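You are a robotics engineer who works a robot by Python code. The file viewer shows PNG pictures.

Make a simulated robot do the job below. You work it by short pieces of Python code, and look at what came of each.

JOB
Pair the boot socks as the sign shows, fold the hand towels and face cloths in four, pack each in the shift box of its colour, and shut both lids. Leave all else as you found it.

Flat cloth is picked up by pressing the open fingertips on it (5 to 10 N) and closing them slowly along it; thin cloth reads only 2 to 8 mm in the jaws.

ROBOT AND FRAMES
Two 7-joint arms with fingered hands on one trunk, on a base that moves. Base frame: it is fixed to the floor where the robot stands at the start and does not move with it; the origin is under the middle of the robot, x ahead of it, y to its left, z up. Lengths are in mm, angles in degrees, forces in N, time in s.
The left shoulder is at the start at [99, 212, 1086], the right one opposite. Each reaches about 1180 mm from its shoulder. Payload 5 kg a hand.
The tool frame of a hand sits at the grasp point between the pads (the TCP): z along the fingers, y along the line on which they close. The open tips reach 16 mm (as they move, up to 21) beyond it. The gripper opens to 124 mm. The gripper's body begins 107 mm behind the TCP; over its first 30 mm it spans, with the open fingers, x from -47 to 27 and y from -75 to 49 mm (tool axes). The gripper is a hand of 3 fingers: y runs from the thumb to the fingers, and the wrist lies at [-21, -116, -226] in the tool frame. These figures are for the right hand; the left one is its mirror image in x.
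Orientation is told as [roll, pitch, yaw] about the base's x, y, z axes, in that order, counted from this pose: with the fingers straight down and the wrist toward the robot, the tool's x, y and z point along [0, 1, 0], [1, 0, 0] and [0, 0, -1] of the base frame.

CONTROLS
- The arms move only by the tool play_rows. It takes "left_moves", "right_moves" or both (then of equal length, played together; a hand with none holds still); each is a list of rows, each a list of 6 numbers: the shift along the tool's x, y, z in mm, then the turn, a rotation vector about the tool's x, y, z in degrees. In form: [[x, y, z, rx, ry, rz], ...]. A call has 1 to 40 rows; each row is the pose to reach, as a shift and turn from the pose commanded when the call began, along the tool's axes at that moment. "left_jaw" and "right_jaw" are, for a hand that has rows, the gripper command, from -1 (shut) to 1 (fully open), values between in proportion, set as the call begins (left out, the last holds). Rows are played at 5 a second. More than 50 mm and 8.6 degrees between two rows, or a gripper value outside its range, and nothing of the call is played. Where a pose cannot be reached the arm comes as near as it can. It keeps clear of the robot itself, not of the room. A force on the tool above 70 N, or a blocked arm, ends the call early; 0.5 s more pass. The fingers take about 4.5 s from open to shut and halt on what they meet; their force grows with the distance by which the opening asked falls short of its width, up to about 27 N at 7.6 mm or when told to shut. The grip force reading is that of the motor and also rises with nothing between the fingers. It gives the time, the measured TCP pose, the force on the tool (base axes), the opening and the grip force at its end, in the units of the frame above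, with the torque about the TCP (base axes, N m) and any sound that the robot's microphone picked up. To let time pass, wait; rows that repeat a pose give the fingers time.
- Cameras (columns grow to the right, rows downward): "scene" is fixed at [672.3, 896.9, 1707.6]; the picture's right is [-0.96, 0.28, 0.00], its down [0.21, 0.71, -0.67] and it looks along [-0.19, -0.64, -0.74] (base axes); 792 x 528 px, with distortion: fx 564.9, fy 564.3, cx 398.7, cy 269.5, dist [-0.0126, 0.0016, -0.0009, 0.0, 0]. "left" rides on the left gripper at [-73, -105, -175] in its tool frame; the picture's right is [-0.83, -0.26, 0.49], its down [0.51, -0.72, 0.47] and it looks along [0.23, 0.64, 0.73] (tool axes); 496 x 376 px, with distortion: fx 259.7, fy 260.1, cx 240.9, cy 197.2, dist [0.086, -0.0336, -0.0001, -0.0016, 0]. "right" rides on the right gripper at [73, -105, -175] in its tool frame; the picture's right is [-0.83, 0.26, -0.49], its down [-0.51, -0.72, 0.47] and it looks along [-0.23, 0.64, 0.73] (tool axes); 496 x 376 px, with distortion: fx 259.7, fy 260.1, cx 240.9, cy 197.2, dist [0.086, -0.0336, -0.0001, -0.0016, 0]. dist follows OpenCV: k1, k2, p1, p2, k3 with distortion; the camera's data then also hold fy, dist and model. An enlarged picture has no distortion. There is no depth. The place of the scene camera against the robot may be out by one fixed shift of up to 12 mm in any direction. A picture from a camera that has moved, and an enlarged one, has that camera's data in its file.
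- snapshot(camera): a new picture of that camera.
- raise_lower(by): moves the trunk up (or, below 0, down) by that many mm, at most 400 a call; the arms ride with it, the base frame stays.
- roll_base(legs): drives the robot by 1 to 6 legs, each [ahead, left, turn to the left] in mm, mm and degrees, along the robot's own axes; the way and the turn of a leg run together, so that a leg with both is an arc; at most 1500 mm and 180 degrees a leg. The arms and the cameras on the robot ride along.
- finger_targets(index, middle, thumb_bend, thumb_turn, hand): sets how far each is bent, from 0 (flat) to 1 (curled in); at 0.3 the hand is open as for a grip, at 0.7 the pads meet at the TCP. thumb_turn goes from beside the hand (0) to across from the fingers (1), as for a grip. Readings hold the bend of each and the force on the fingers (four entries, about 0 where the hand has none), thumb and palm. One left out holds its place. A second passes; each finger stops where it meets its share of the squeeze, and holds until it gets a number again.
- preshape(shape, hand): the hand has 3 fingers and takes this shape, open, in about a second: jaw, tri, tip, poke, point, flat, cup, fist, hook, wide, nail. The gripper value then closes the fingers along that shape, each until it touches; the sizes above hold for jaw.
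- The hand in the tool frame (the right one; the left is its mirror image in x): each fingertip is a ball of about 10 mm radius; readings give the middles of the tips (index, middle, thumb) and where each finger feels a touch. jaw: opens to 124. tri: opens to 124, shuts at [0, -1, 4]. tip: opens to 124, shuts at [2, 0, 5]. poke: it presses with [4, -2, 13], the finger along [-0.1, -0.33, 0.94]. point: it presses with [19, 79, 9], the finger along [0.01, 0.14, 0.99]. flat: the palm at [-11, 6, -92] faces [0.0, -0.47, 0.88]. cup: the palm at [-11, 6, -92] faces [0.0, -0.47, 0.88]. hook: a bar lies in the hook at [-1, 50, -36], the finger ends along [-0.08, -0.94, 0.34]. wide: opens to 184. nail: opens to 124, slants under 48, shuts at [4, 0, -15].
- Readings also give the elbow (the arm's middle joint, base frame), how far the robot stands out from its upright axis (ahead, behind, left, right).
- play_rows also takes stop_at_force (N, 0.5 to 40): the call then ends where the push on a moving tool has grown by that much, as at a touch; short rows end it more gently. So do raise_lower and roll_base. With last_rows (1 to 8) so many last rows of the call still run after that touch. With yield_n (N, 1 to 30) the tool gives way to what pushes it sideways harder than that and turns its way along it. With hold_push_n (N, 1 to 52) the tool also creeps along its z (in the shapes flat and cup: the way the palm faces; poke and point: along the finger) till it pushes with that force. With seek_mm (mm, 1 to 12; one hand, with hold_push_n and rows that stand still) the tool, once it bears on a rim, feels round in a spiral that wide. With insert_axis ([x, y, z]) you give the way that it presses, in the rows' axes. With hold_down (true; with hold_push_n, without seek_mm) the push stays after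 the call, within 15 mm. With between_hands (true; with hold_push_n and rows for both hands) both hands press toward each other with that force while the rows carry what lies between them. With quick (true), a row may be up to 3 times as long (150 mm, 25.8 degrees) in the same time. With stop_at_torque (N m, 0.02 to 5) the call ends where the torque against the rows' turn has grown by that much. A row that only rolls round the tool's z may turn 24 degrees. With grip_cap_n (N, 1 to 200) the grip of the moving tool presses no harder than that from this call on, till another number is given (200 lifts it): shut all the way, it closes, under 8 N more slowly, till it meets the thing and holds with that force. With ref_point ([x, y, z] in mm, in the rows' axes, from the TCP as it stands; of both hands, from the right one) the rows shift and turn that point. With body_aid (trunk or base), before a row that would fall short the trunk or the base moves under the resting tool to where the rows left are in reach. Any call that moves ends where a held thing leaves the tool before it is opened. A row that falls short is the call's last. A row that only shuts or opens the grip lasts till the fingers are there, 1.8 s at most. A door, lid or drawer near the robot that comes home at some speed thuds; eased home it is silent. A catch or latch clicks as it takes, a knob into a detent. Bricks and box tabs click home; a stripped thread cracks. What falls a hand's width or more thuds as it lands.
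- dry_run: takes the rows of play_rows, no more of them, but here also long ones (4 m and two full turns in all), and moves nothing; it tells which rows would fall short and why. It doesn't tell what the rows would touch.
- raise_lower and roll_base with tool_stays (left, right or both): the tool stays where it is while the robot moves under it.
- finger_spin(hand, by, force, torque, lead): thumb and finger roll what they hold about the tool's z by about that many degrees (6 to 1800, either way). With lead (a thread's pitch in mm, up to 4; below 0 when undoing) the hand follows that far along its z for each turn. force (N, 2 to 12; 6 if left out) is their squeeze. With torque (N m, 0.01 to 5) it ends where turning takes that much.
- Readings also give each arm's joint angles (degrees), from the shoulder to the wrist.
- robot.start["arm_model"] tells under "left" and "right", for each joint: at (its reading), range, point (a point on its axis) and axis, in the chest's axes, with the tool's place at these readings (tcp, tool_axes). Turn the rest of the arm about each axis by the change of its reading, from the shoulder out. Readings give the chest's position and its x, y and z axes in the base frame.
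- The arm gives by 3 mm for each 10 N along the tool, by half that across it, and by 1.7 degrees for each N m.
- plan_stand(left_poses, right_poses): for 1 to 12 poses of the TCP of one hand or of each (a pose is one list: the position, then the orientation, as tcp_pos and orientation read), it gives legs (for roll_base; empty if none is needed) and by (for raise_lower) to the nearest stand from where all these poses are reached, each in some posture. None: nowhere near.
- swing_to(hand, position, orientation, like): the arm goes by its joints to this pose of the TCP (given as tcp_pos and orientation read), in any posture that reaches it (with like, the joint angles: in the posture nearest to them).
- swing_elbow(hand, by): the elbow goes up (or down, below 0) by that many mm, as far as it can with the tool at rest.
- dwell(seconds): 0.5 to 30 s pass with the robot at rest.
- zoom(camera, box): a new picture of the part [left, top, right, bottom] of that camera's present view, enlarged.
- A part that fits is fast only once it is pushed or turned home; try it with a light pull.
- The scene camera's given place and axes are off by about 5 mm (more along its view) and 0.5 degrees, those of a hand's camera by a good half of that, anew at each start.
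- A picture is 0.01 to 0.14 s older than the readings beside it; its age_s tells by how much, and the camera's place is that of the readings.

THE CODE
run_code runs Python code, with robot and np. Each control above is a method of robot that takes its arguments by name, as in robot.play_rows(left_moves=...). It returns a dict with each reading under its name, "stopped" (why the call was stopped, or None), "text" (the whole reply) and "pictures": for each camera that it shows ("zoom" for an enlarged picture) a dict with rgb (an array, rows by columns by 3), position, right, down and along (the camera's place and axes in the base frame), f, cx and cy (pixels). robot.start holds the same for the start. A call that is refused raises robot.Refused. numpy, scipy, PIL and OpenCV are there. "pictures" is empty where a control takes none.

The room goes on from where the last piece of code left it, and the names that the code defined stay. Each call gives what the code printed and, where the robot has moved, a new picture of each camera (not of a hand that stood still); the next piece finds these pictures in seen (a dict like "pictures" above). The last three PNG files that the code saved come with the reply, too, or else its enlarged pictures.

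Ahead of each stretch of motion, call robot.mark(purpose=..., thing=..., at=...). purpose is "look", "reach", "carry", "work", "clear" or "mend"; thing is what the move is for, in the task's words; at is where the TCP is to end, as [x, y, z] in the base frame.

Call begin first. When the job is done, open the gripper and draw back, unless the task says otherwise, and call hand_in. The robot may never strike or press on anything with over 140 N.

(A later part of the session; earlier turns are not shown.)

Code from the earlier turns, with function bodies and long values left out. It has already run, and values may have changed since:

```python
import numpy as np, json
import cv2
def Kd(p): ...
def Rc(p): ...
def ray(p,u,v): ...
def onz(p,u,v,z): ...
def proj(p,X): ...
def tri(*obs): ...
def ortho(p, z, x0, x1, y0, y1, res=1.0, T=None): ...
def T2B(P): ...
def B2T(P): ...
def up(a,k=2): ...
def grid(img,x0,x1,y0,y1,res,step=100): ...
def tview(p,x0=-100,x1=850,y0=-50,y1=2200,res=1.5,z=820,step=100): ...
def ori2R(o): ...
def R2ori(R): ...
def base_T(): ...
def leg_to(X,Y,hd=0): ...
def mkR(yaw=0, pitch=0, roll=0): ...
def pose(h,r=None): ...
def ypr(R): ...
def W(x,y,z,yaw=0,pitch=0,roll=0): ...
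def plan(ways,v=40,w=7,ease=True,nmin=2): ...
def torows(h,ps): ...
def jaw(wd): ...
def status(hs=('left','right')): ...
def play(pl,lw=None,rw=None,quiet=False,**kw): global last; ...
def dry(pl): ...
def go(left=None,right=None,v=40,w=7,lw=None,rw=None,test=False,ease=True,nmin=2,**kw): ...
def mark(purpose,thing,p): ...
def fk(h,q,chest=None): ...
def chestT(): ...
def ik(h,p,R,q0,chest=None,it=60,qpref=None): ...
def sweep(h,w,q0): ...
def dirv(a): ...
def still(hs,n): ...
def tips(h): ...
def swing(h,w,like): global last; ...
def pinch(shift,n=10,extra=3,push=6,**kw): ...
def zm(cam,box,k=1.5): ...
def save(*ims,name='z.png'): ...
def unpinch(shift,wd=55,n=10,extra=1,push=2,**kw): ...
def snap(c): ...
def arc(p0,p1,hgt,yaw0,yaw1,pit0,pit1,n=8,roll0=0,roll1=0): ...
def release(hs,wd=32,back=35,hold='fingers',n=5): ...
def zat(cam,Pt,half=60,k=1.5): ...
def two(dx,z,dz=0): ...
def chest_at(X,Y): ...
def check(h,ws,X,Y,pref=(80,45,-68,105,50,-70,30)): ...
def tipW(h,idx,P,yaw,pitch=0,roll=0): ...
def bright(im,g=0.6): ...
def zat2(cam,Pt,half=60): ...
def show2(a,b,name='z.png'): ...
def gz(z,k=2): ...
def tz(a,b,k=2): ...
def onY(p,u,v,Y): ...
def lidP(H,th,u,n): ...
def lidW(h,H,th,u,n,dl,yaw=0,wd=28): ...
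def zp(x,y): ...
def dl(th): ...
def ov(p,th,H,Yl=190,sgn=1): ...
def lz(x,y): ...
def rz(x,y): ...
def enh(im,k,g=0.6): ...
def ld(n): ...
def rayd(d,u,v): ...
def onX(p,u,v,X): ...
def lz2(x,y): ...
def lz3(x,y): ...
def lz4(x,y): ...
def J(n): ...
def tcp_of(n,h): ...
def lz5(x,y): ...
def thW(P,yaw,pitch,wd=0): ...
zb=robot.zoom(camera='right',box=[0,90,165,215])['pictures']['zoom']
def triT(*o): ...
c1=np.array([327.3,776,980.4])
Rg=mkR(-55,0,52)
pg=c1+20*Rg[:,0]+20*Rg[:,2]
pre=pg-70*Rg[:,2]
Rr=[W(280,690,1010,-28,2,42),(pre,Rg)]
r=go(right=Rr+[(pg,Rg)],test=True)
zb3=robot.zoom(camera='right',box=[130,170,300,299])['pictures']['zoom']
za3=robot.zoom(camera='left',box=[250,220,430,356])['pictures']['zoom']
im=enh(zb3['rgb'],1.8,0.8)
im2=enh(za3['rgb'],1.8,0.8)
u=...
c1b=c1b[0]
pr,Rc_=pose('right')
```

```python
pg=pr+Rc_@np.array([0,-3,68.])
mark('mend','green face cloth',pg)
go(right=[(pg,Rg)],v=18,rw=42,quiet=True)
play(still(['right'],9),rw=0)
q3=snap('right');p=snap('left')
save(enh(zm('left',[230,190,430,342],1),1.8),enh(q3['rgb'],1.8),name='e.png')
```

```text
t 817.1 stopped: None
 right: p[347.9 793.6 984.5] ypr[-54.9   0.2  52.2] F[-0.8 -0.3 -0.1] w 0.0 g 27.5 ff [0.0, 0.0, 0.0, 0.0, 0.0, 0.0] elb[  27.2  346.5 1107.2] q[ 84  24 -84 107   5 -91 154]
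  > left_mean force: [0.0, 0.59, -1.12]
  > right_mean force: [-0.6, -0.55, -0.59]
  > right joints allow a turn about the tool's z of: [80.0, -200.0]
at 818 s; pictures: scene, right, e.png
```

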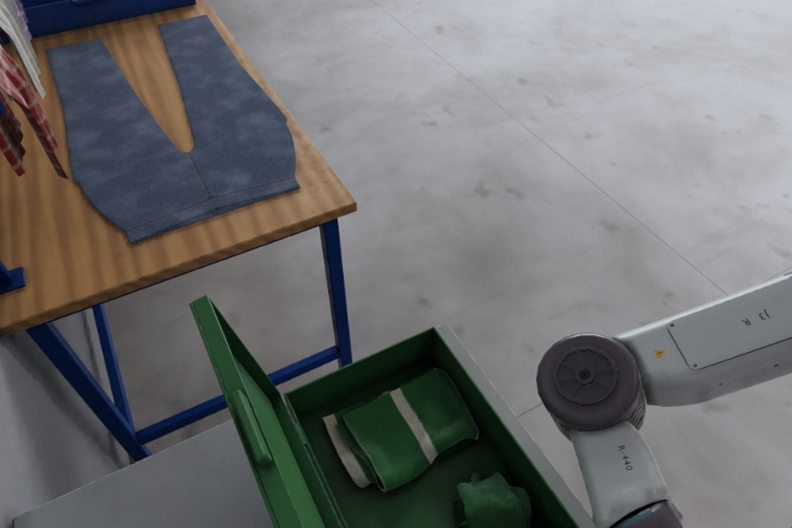

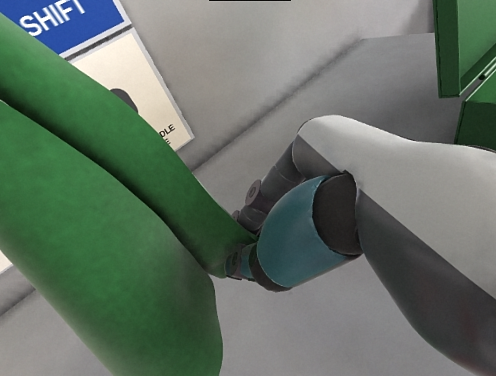

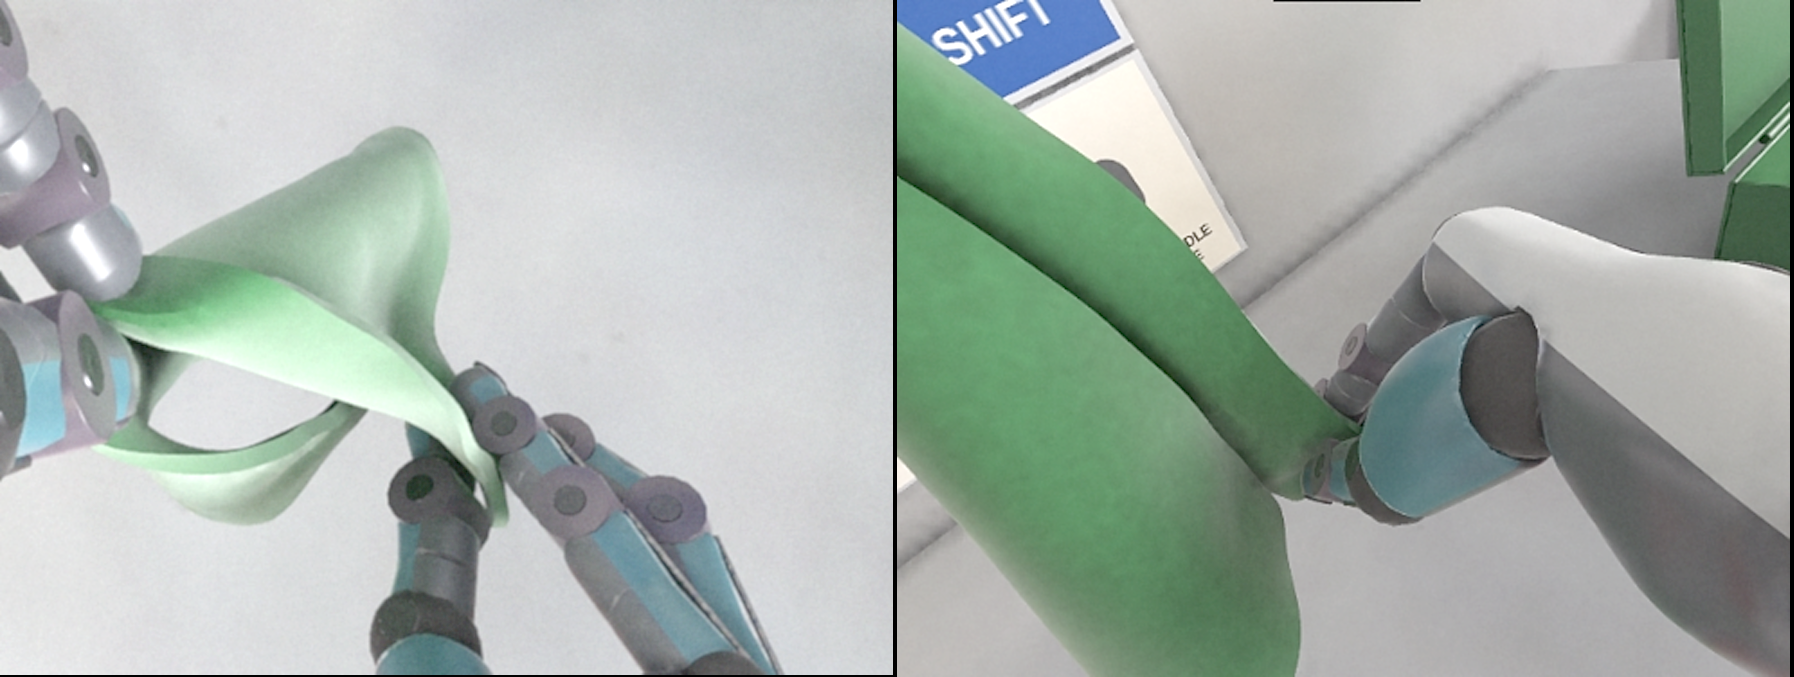

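```python
pL,RL=pose('left'); pR,RR=pose('right')
m0=(pL+pR)/2; d0=(pL-pR); m1=np.array([450,800,1105.]); d1=np.array([0,215,0.])
L=[];Rr=[]
for u in (.25,.5,.75,1):
    d=d0*(1-u)+d1*u; d=d/np.linalg.norm(d)*(218-3*u); m=m0*(1-u)+m1*u
    L.append(W(*(m+d/2),42*(1-u)-6*u,20*(1-u)+10*u,0))
    Rr.append(W(*(m-d/2),-55*(1-u)+6*u,10*u,52*(1-u)+4*u))
for a,b in zip(L,Rr):
    cl=a[0]+a[1]@[-73,-105,-175]; cr=b[0]+b[1]@[73,-105,-175]; wl=a[0]+a[1]@[21,-116,-226]; wr=b[0]+b[1]@[-21,-116,-226]
    print(a[0].round(),b[0].round(),'cam-cam',np.linalg.norm(cl-cr).round(),'camL-wR',np.linalg.norm(cl-wr).round(),'camR-wL',np.linalg.norm(cr-wl).round(),'wr',wr.round())
r=go(left=L,right=Rr,test=True); print(r['text'][:200])
```

```text
[ 399.  878. 1184.] [ 372.  761. 1003.] cam-cam 236.0 camL-wR 312.0 camR-wL 279.0 wr [ 185.  706. 1168.]
[ 417.  899. 1162.] [ 397.  727. 1033.] cam-cam 163.0 camL-wR 241.0 camR-wL 243.0 wr [ 255.  655. 1232.]
[ 433.  910. 1132.] [ 424.  703. 1071.] cam-cam 111.0 camL-wR 204.0 camR-wL 215.0 wr [ 324.  636. 1295.]
[ 450.  908. 1105.] [ 450.  692. 1105.] cam-cam 97.0 camL-wR 201.0 camR-wL 197.0 wr [ 379.  648. 1346.]
dry 14 rows: every row is in reach
left fingertips at the last pose, as now bent (base frame): [[646.0, 1269.0, 1101.0], [641.0, 1293.0, 1103.0], [626.0, 1275.0, 1106.0]]
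right fingertips at the last pose, as now bent (base frame): [[692.0, 1076.0, 1100.0], [700.0, 1052.0, 1099.0], [681.0, 1060.0, 1103.0]]
every row is in reach
left fingertips at the last pose, as now bent (base frame): [[646.0, 1269.0, 1101.0], [641.0, 1293.0, 1103.0], [626.0, 1275.0, 1106.0]]
right fingertips at the last pose, as now
at 818 s; pictures: scene
```

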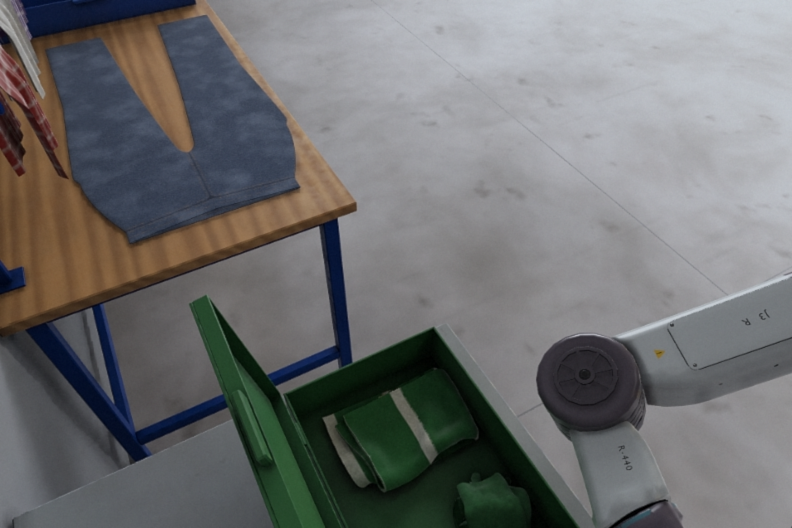

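```python
L=[];Rr=[]
for u in (.25,.5,.75,1):
    d=d0*(1-u)+d1*u; d=d/np.linalg.norm(d)*(218-3*u); m=m0*(1-u)+m1*u
    L.append(W(*(m+d/2),42*(1-u)-6*u,20*(1-u)-8*u,-4*u))
    Rr.append(W(*(m-d/2),-55*(1-u)+6*u,-8*u,52*(1-u)+4*u))
r=go(left=L,right=Rr,test=True); print(r['text'][:40])
if 'every row' in r['text']:
    mark('mend','green face cloth',Rr[-1][0])
    go(left=L,right=Rr,v=16,w=4)
    q3=snap('right');p=snap('left')
    save(enh(p['rgb'],1.8),enh(q3['rgb'],1.8),name='f.png')
```

```text
dry 13 rows: every row is in reach
left fingertips at the last pose, as now bent (base frame): [[648.0, 1269.0, 1102.0], [642.0, 1293.0, 1101.0], [627.0, 1275.0, 1100.0]]
right fingertips at the last pose, as now bent (base frame): [[693.0, 1076.0, 1102.0], [701.0, 1053.0, 1100.0], [682.0, 1060.0, 1100.0]]
every row is in reach
left fingertips at
t 822.6 stopped: None
 left: p[ 449.8  907.4 1105.4] ypr[-5.7 -7.9 -4.2] F[ 0.3 -0.4 -0.6] w 0.0 g 26.6 ff [0.0, 0.0, 0.1, 0.0, 0.0, 0.0] elb[ -23.3 1249.4 1264.9] q[102  46 -78  92  56 -60  47]
 right: p[ 449.4  692.5 1105. ] ypr[ 5.9 -8.3  3.9] F[ 0.2  0.3 -0.9] w 0.0 g 27.0 ff [0.0, 0.0, 0.1, 0.0, 0.0, 0.0] elb[  45.9  282.7 1313. ] q[111  32 -91  91  54 -61  64]
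  > left joints allow a turn about the tool's z of: [180.0, -150.0]
  > right joints allow a turn about the tool's z of: [150.0, -150.0]
at 823 s; pictures: scene, right, left, f.png
```

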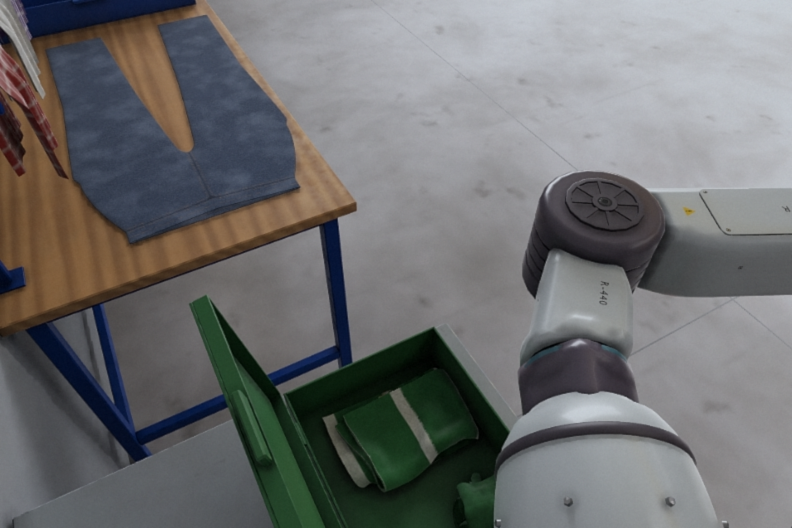

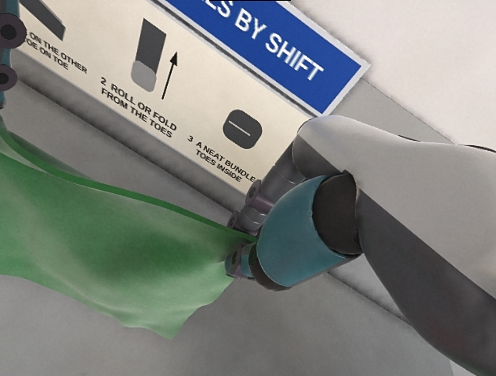

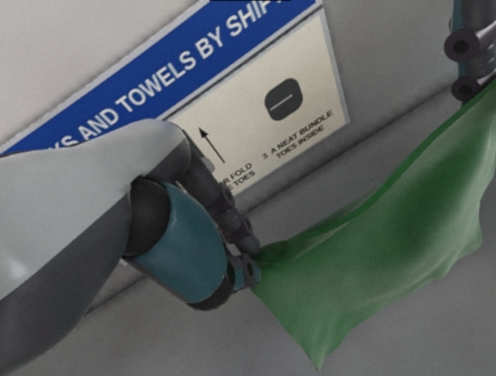

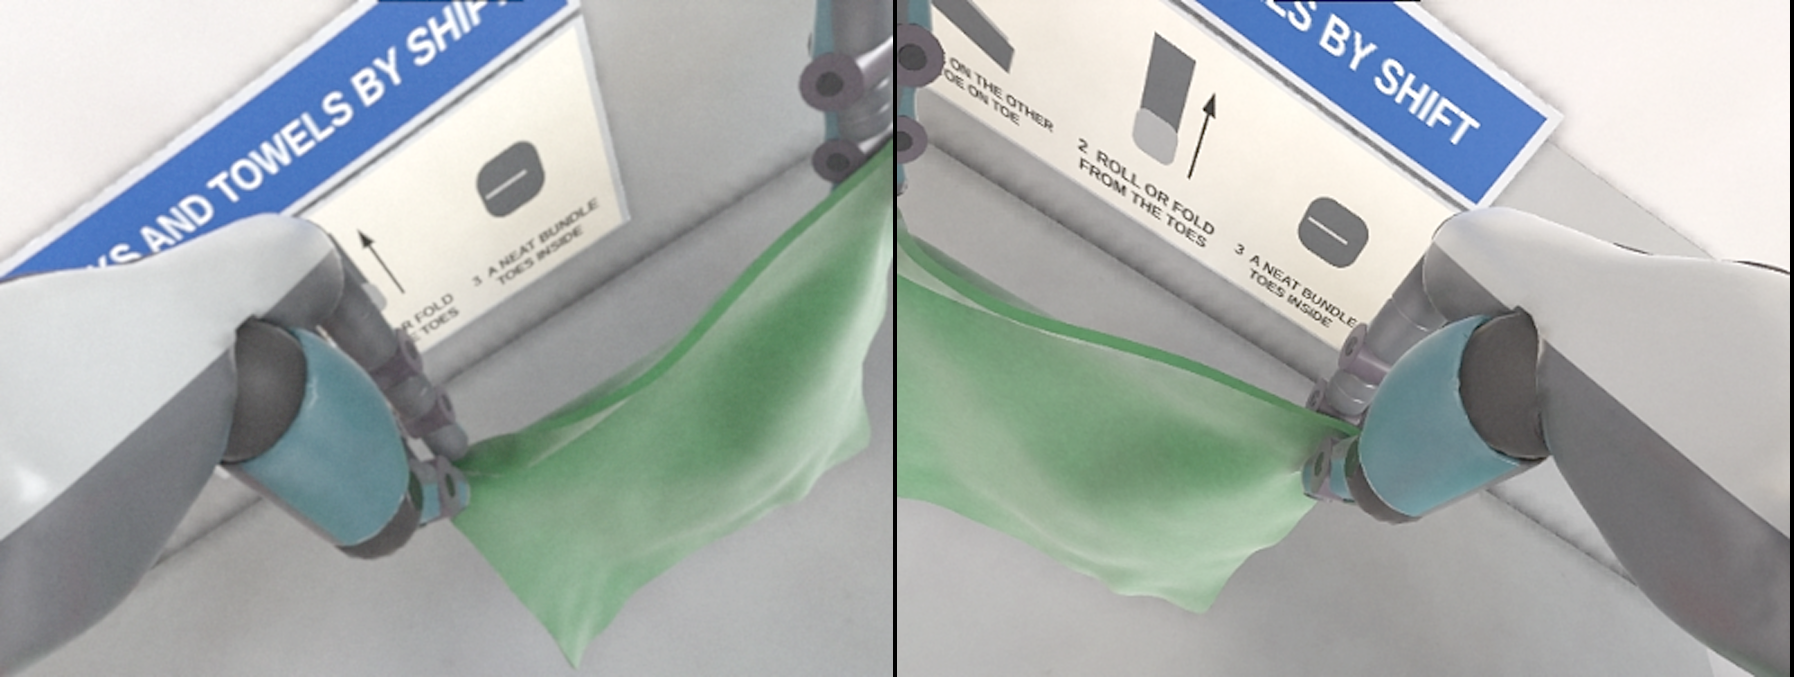

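```python
q3=snap('right');p=snap('left')
print(triT((p,868/1.8,442/1.8),(q3,311/1.8,612/1.8)))
print(triT((p,805/1.8,500/1.8),(q3,225/1.8,597/1.8)))
for z in (840,855,870): print(B2T(onz(p,577/1.8,667/1.8,z)))
save(enh(p['rgb'],1.8),enh(q3['rgb'],1.8),name='g.png')
```

```text
(array([446.1, 677. , 881.8]), [0.5, 0.5])
(array([429.2, 736.5, 886.8]), [2.4, 2.4])
[419.4 931.4 840. ]
[415.8 928.9 855. ]
[412.2 926.4 870. ]
at 823 s; pictures: g.png
```

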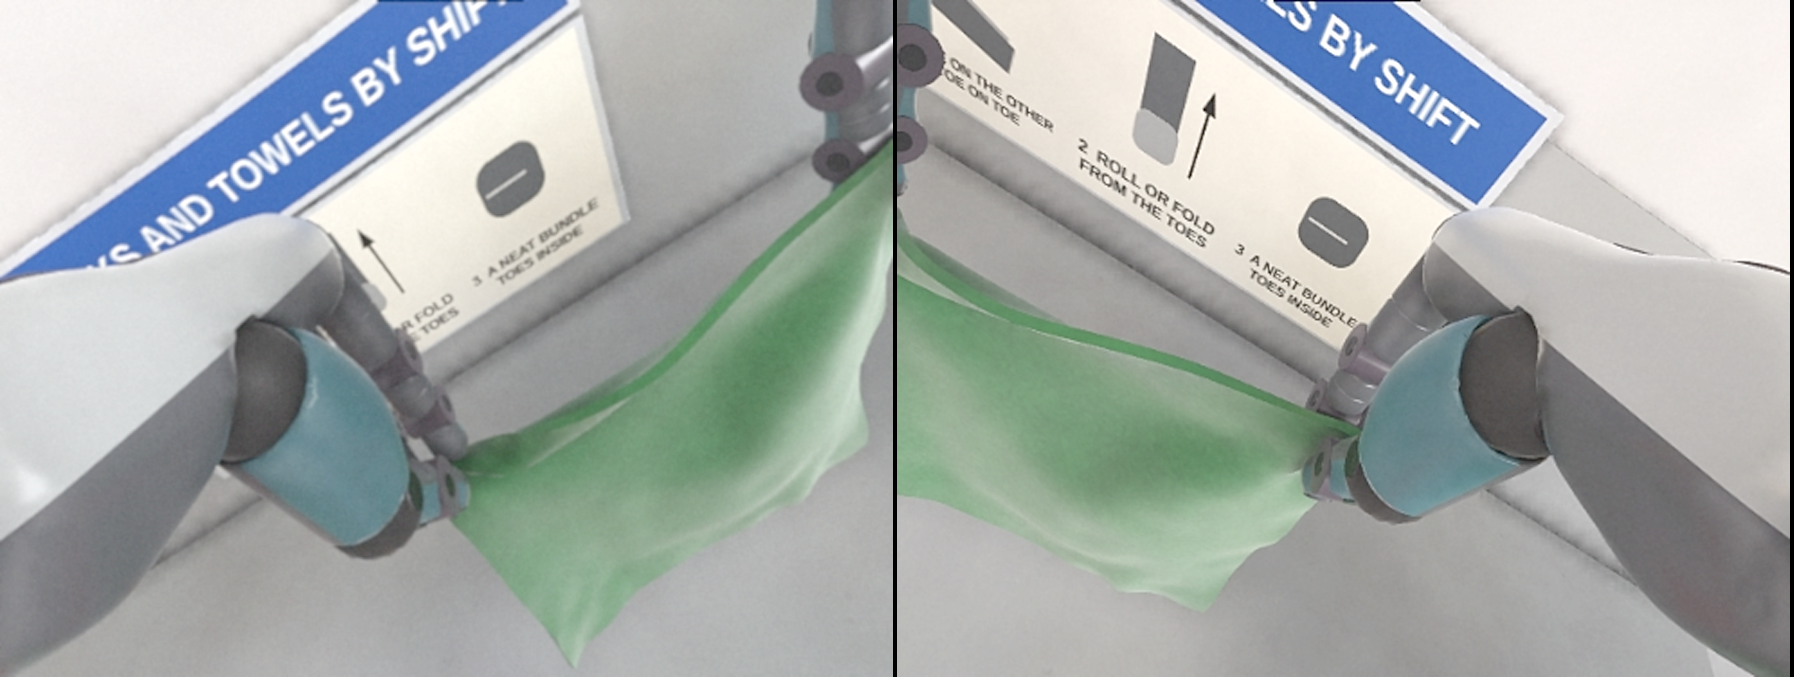

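```python
path=[(478,1072,-10),(476,1046,-12),(445,1037,-14),(405,1030,-16),(355,1013,-18),(295,980,-20),(232,938,-20),(170,900,-20)]
L=[W(x,907.5,z-6,-6,pt,-4) for x,z,pt in path]; Rr=[W(x,692.5,z,6,pt,4) for x,z,pt in path]
r=go(left=L,right=Rr,test=True); print(r['text'][:40])
if 'every row' in r['text']:
    mark('work','green face cloth',Rr[-1][0])
    go(left=L,right=Rr,v=16,w=4)
    q3=snap('right');p=snap('left')
    save(enh(p['rgb'],1.8),enh(q3['rgb'],1.8),name='h.png')
    save(tview(p,100,500,600,1000,0.5,z=823,step=50),tview(q3,100,500,600,1000,0.5,z=825,step=50),name='i.png')
```

```text
dry 12 rows: every row is in reach
left fingertips at the last pose, as now bent (base frame): [[376.0, 1210.0, 891.0], [370.0, 1234.0, 889.0], [355.0, 1216.0, 884.0]]
right fingertips at the last pose, as now bent (base frame): [[420.0, 1016.0, 899.0], [429.0, 993.0, 898.0], [410.0, 1001.0, 894.0]]
every row is in reach
left fingertips at
t 829.3 stopped: None
 left: p[169.8 909.3 893.7] ypr[ -6. -20.  -4.] F[ 0.8 -0.6 -0.8] w 0.0 g 26.9 ff [0.0, 0.0, 0.1, 0.0, 0.0, 0.0] elb[-202.1 1352.5 1161.1] q[ 70  66 -82 132   1 -58  85]
 right: p[169.3 693.6 901.6] ypr[  5.7 -20.    4.1] F[ 0.1  0.3 -0.4] w 0.0 g 27.1 ff [0.0, 0.0, 0.0, 0.0, 0.1, 0.0] elb[ -37.9  203.9 1158.1] q[  88   44 -101  130    2  -78   97]
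  > left joints allow a turn about the tool's z of: [60.0, -100.0]
  > right joints allow a turn about the tool's z of: [50.0, -90.0]
at 829 s; pictures: scene, right, left, h.png, i.png
```

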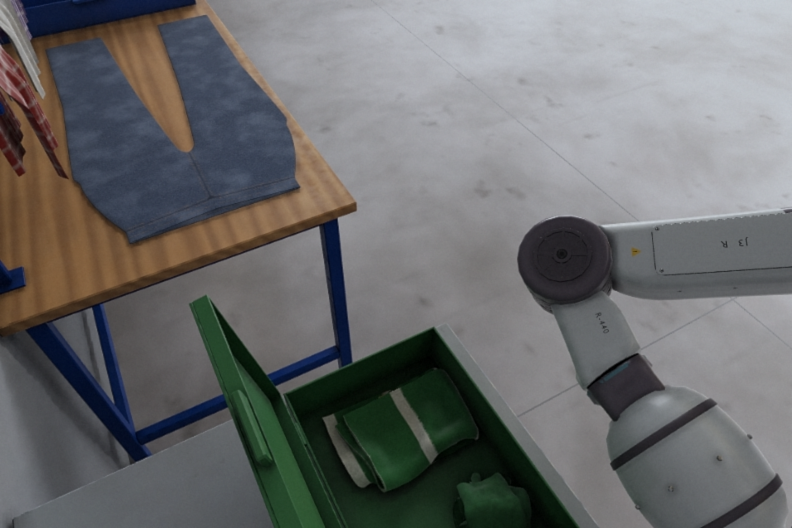

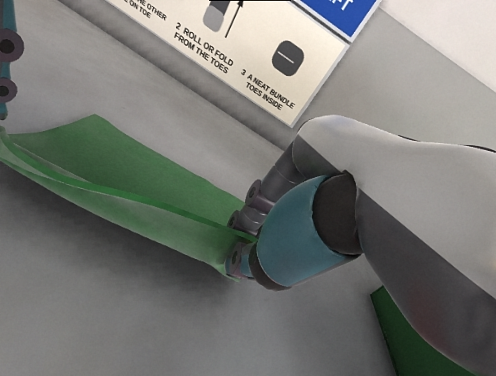

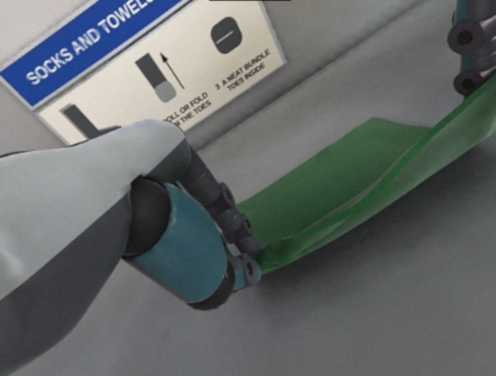

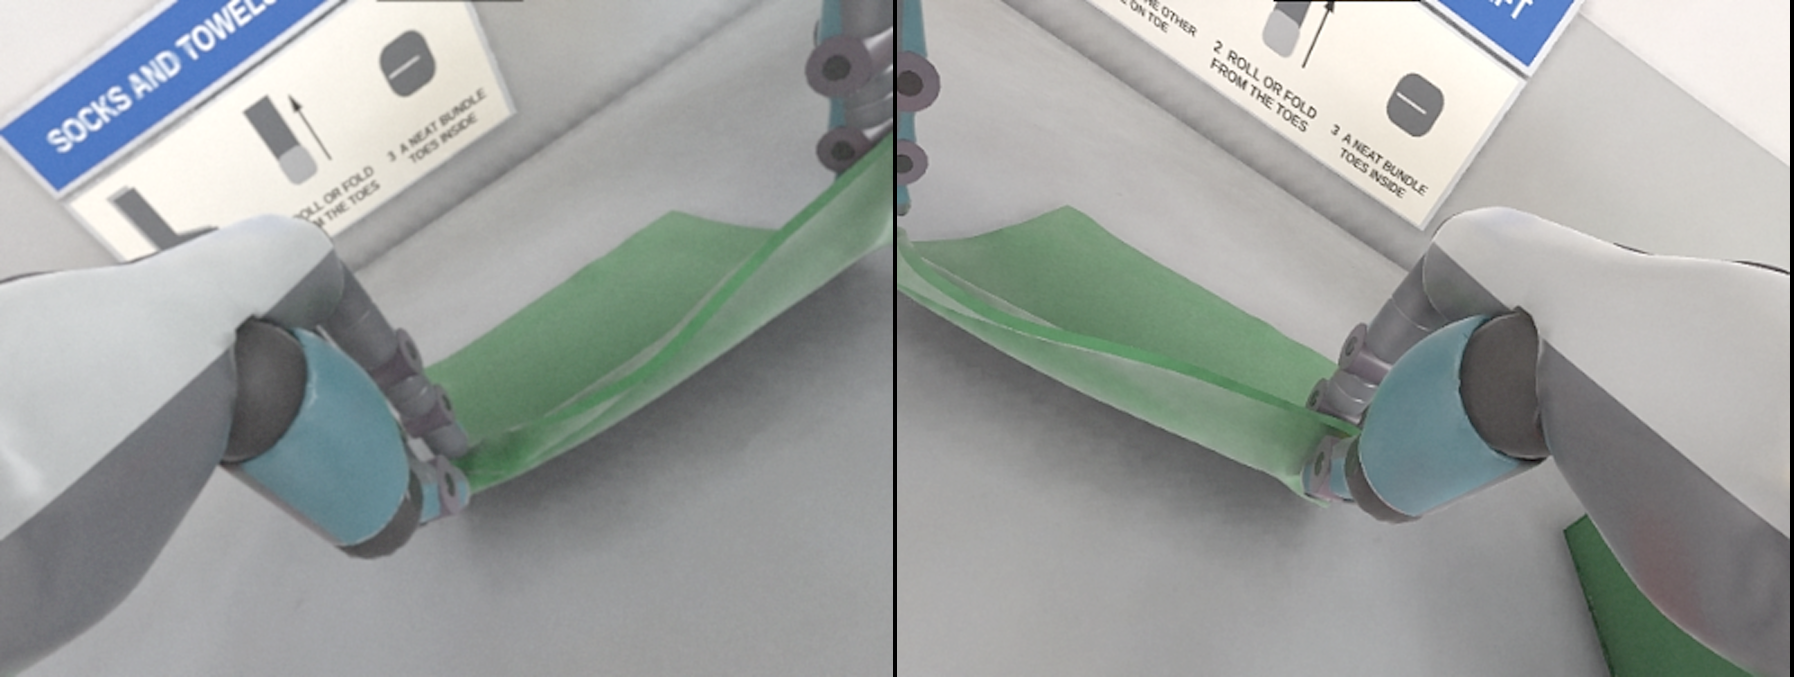

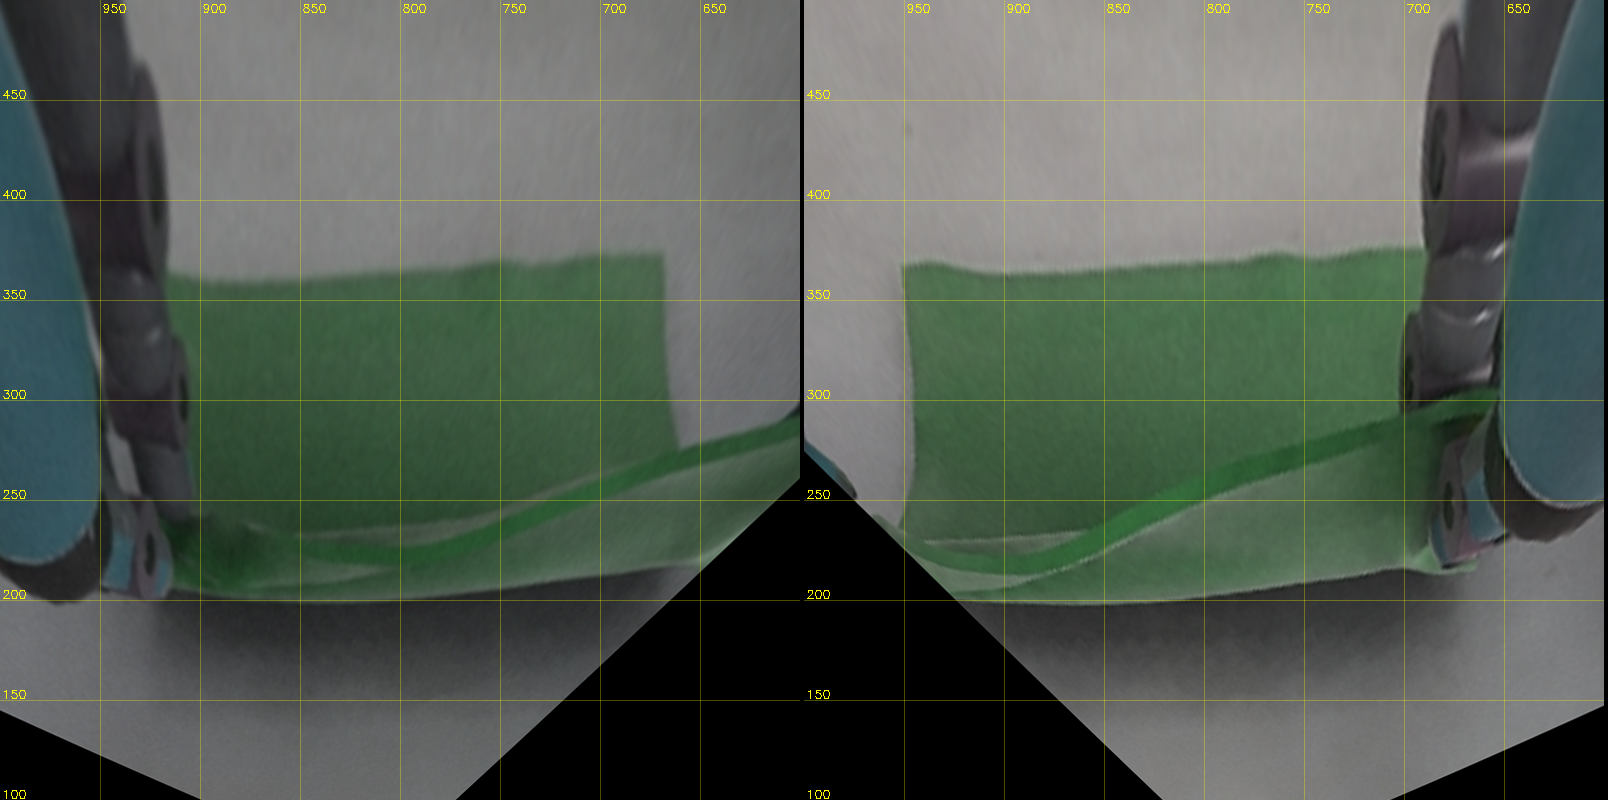

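```python
path=[(0.25,913,-11),(0.52,914,-1),(0.78,897,10),(1.0,868,20)]
xl,xr=303,315
L=[W(170+(xl-170)*u,909+5*u,z-5,-6,pt,-4) for u,z,pt in path]; Rr=[W(169+(xr-169)*u,693.5+5*u,z,6,pt,4) for u,z,pt in path]
r=go(left=L,right=Rr,test=True); print(r['text'][:40])
if 'every row' in r['text']:
    mark('work','green face cloth',Rr[-1][0])
    go(left=L,right=Rr,v=14,w=4)
    q3=snap('right');p=snap('left')
    save(enh(p['rgb'],1.8),enh(q3['rgb'],1.8),name='h.png')
    save(tview(p,150,450,600,1000,0.5,z=830,step=50),tview(q3,150,450,600,1000,0.5,z=832,step=50),name='i.png')
```

```text
dry 8 rows: every row is in reach
left fingertips at the last pose, as now bent (base frame): [[503.0, 1241.0, 859.0], [496.0, 1267.0, 860.0], [483.0, 1248.0, 866.0]]
right fingertips at the last pose, as now bent (base frame): [[558.0, 1052.0, 862.0], [565.0, 1028.0, 860.0], [549.0, 1037.0, 867.0]]
every row is in reach
left fingertips at
t 832.8 stopped: None
 left: p[303.  913.1 863.5] ypr[-6.3 19.8 -4.1] F[ 0.4 -0.4 -0.6] w 0.0 g 26.5 ff [0.0, 0.0, 0.0, 0.1, 0.0, 0.1] elb[ -44.8 1253.2 1185.1] q[ 90  46 -84  94  66 -67  46]
 right: p[314.8 698.4 867.4] ypr[ 6.2 20.1  4.2] F[-0.1  0.4 -0.6] w 0.0 g 26.9 ff [0.0, 0.0, 0.0, 0.1, 0.0, 0.1] elb[  44.6  299.4 1212.1] q[ 98  30 -95  89  67 -66  60]
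  > left joints allow a turn about the tool's z of: [140.0, -160.0]
  > right joints allow a turn about the tool's z of: [140.0, -140.0]
at 833 s; pictures: scene, right, left, h.png, i.png
```

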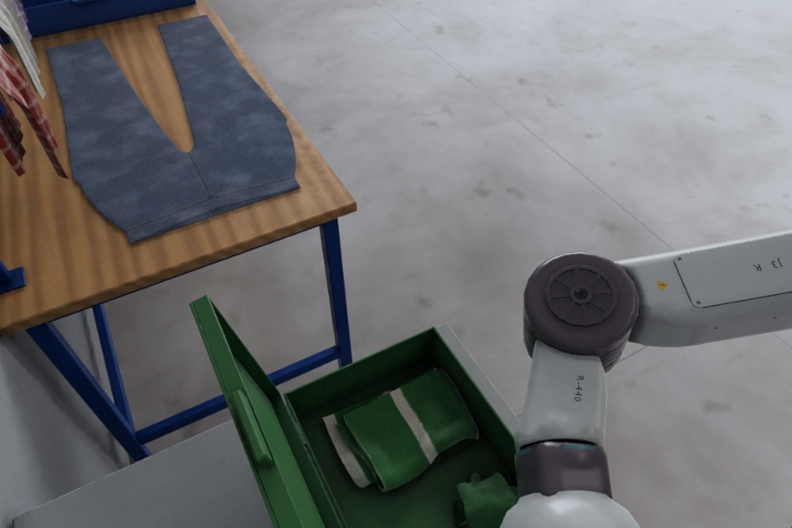

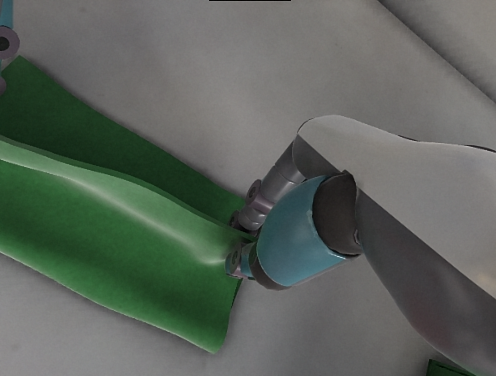

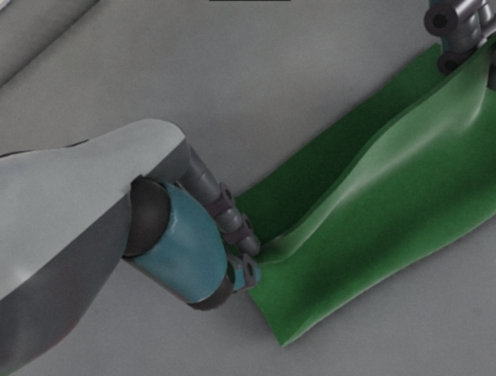

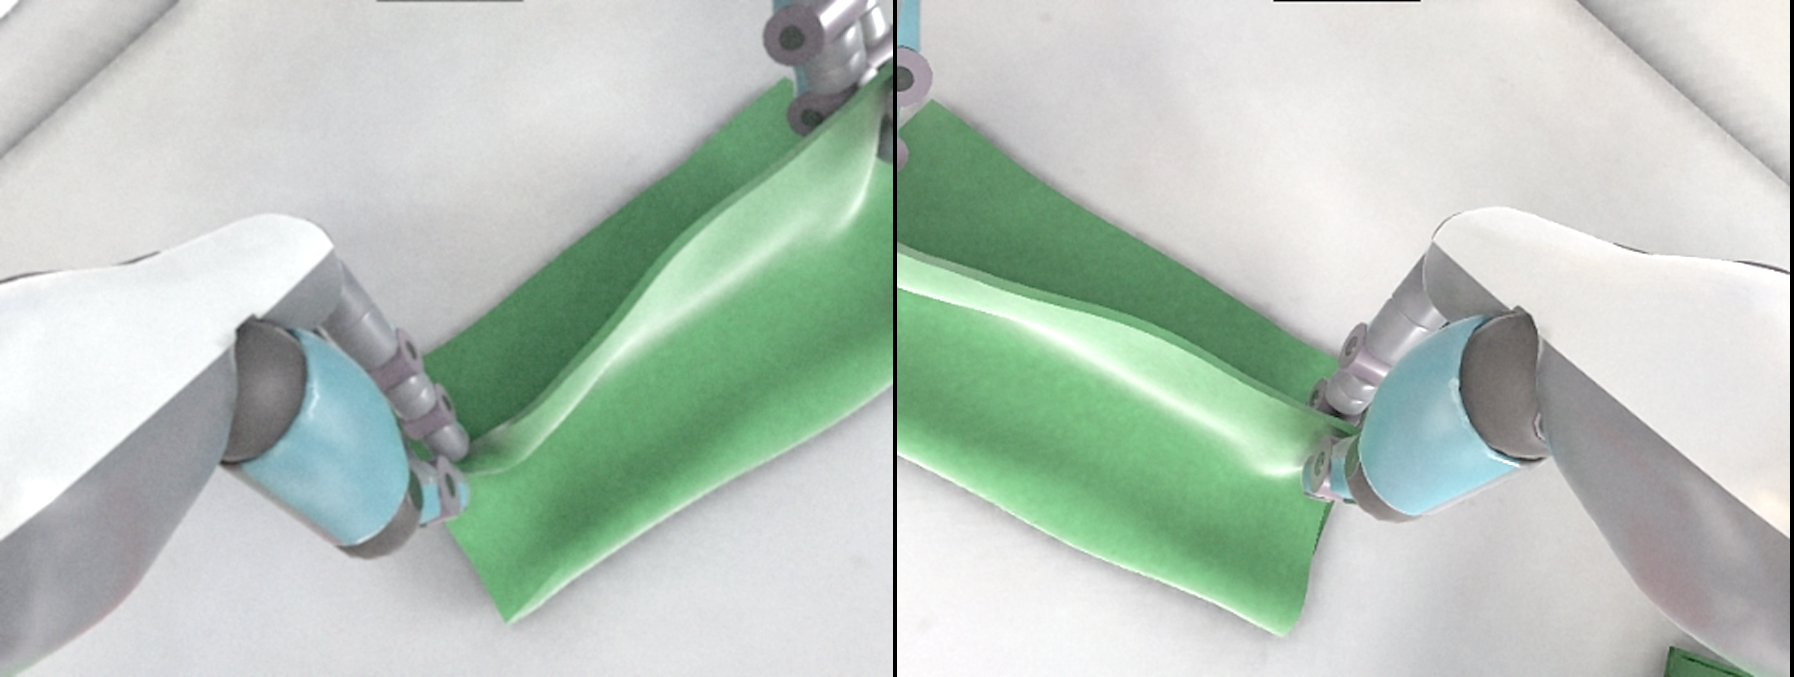

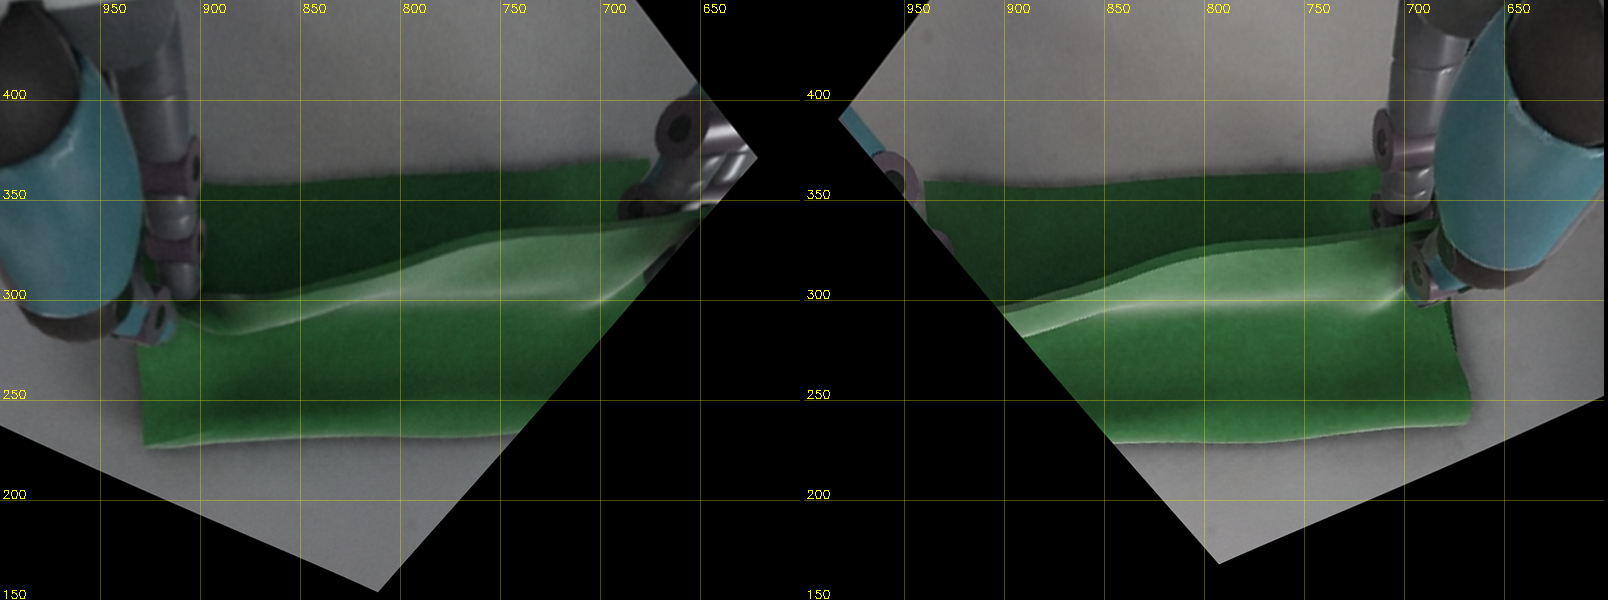

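```python
mark('work','green face cloth',[335,700,856])
go(left=[W(325,914,851,-5,8,-3)],right=[W(335,700,855,5,8,3)],v=10,w=4,quiet=True)
mark('clear','green face cloth',[362,700,860])
pl={'left':[W(325+27*u,914-2*u,851+3*u,-5,8-12*u,-3) for u in np.linspace(0.1,1,10)],'right':[W(335+27*u,700+2*u,855+3*u,5,8-12*u,3) for u in np.linspace(0.1,1,10)]}
play(pl,lw=48,rw=48)
q3=snap('right');p=snap('left')
save(enh(p['rgb'],1.8),enh(q3['rgb'],1.8),name='h.png')
save(tview(p,150,450,600,1000,0.5,z=827,step=50),tview(q3,150,450,600,1000,0.5,z=829,step=50),name='i.png')
```

```text
t 836.9 stopped: None
 left: p[351.6 913.1 853.7] ypr[-4.6 -4.  -3. ] F[ 0.3  0.4 -0.6] w 49.5 g 0.1 ff [0.0, 0.1, 0.0, 0.0, 0.0, 0.1] elb[ -75.9 1270.2 1156.8] q[ 83  49 -82 100  36 -53  61]
 right: p[362.3 701.8 858.3] ypr[ 5.2 -3.9  2.8] F[-0.1 -0.5 -0.5] w 49.2 g 0.1 ff [0.0, 0.1, 0.1, 0.1, 0.1, 0.1] elb[  28.6  282.6 1188. ] q[ 94  32 -97  95  35 -58  78]
  > left joints allow a turn about the tool's z of: [200.0, -130.0]
  > right joints allow a turn about the tool's z of: [130.0, -40.0]
at 837 s; pictures: scene, right, left, h.png, i.png
```

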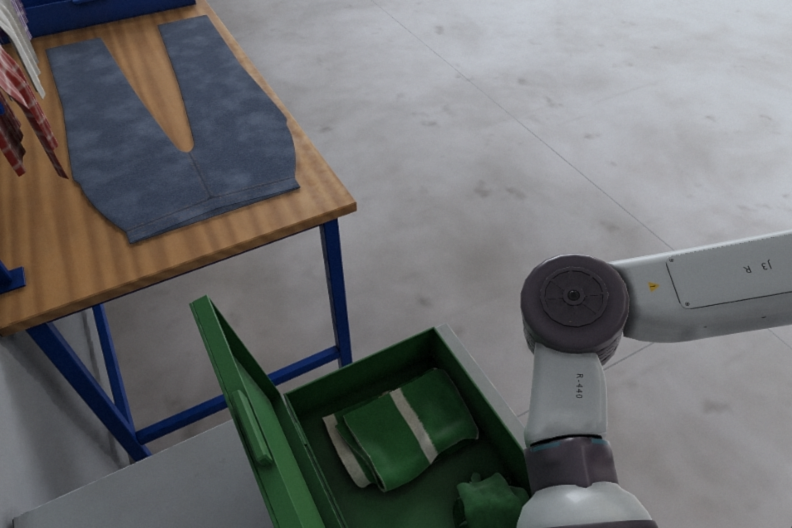

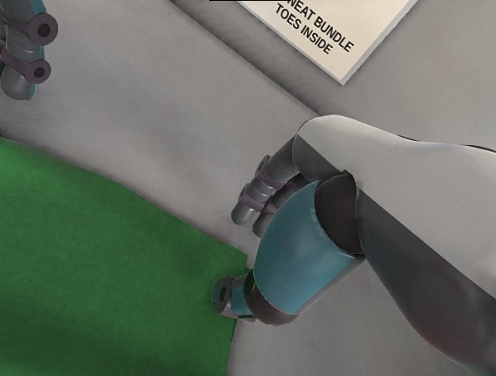

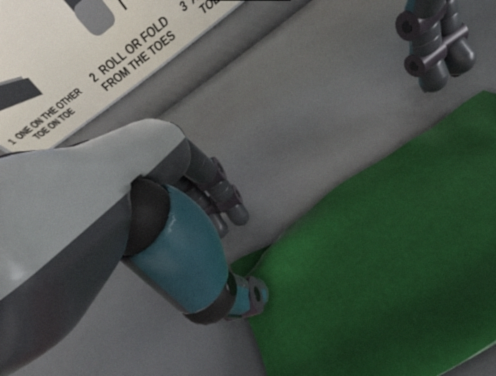

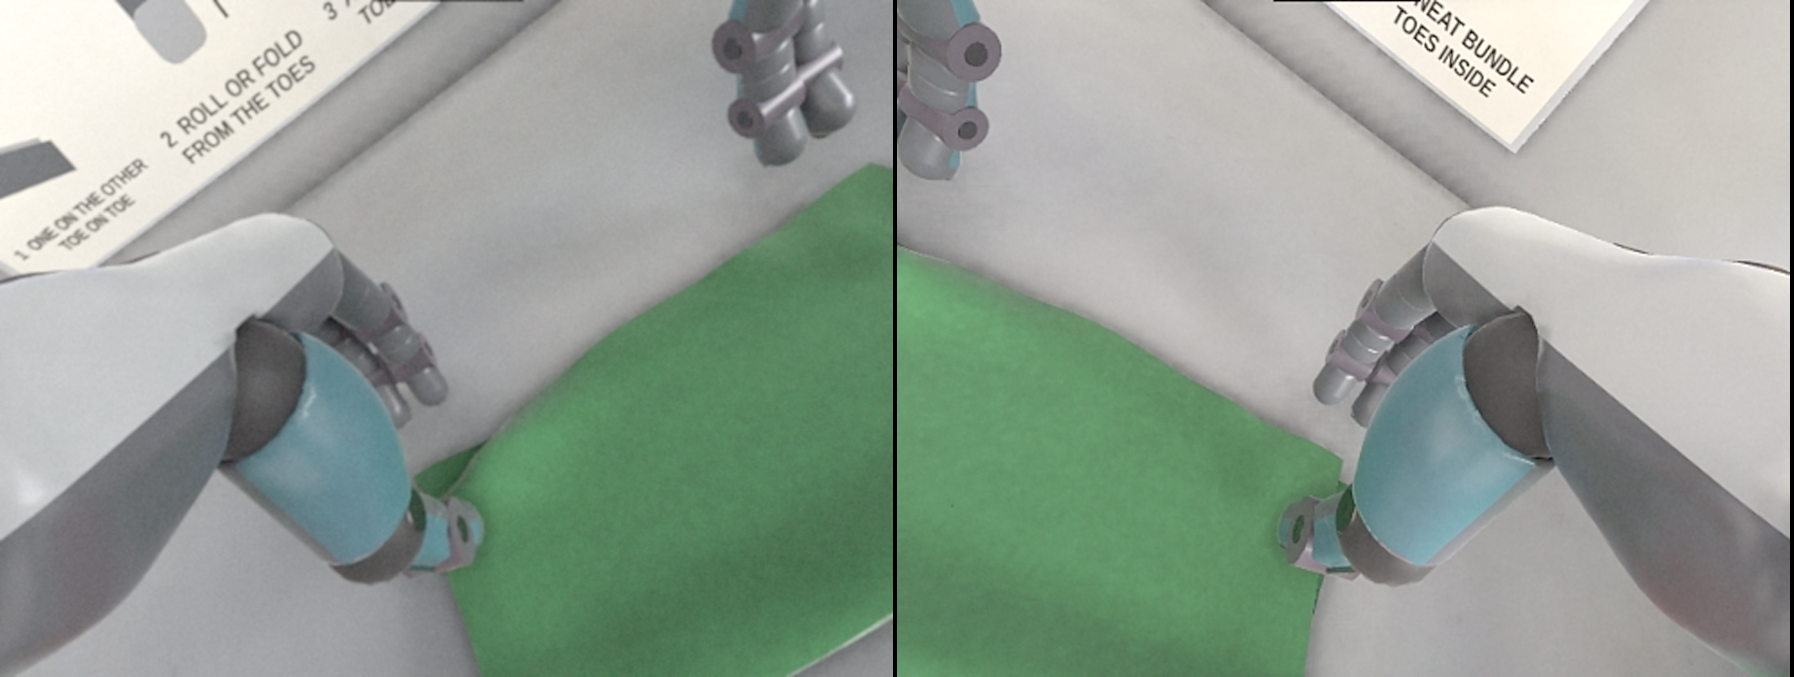

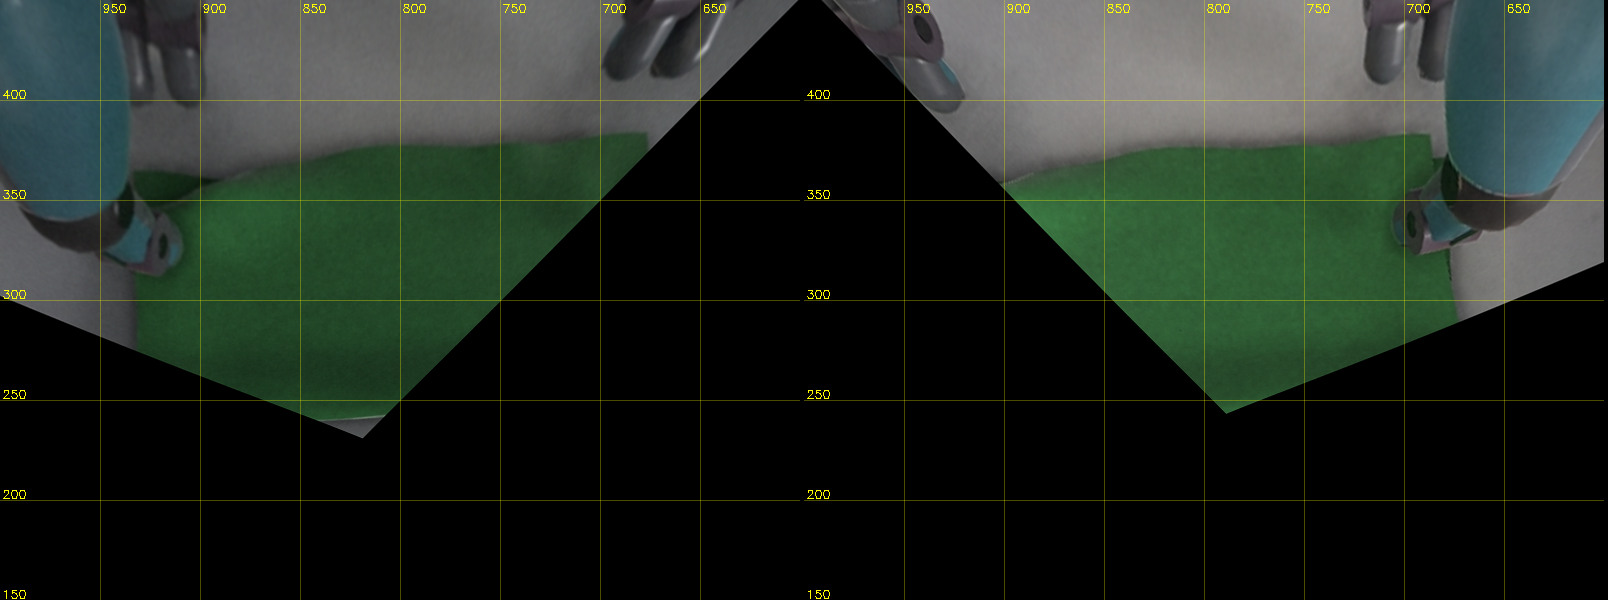

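```python
mark('clear','green face cloth',[340,935,900])
go(left=[W(348,918,872,-5,-4,-2),W(340,945,900,-12,-4,0)],right=[W(358,698,880,6,-3,2),W(335,680,915,20,-2,0)],v=25)
q3=snap('right');p=snap('left')
save(enh(zat('left',[345,915,828],55,1),1.8,0.8),enh(p['rgb'],1.8),name='h.png')
save(tview(p,150,450,600,1000,0.5,z=827,step=50),tview(q3,150,450,600,1000,0.5,z=829,step=50),name='i.png')
```

```text
t 838.4 stopped: None
 left: p[339.9 944.9 900. ] ypr[-12.4  -4.3   0.2] F[ 0.7  0.3 -0.8] w 49.5 g 0.1 ff [0.0, 0.1, 0.0, 0.0, 0.1, 0.0] elb[ -95.1 1299.8 1194. ] q[ 88  54 -84 103  44 -51  50]
 right: p[334.9 680.5 914.8] ypr[19.5 -2.1  0.1] F[ 0.2 -0.5 -0.2] w 49.2 g 0.0 ff [0.0, 0.1, 0.0, 0.1, 0.0, 0.0] elb[  15.7  242.3 1239. ] q[101  38 -99 102  46 -53  61]
  > left joints allow a turn about the tool's z of: [200.0, -140.0]
  > right joints allow a turn about the tool's z of: [130.0, -200.0]
at 838 s; pictures: scene, right, left, h.png, i.png
```

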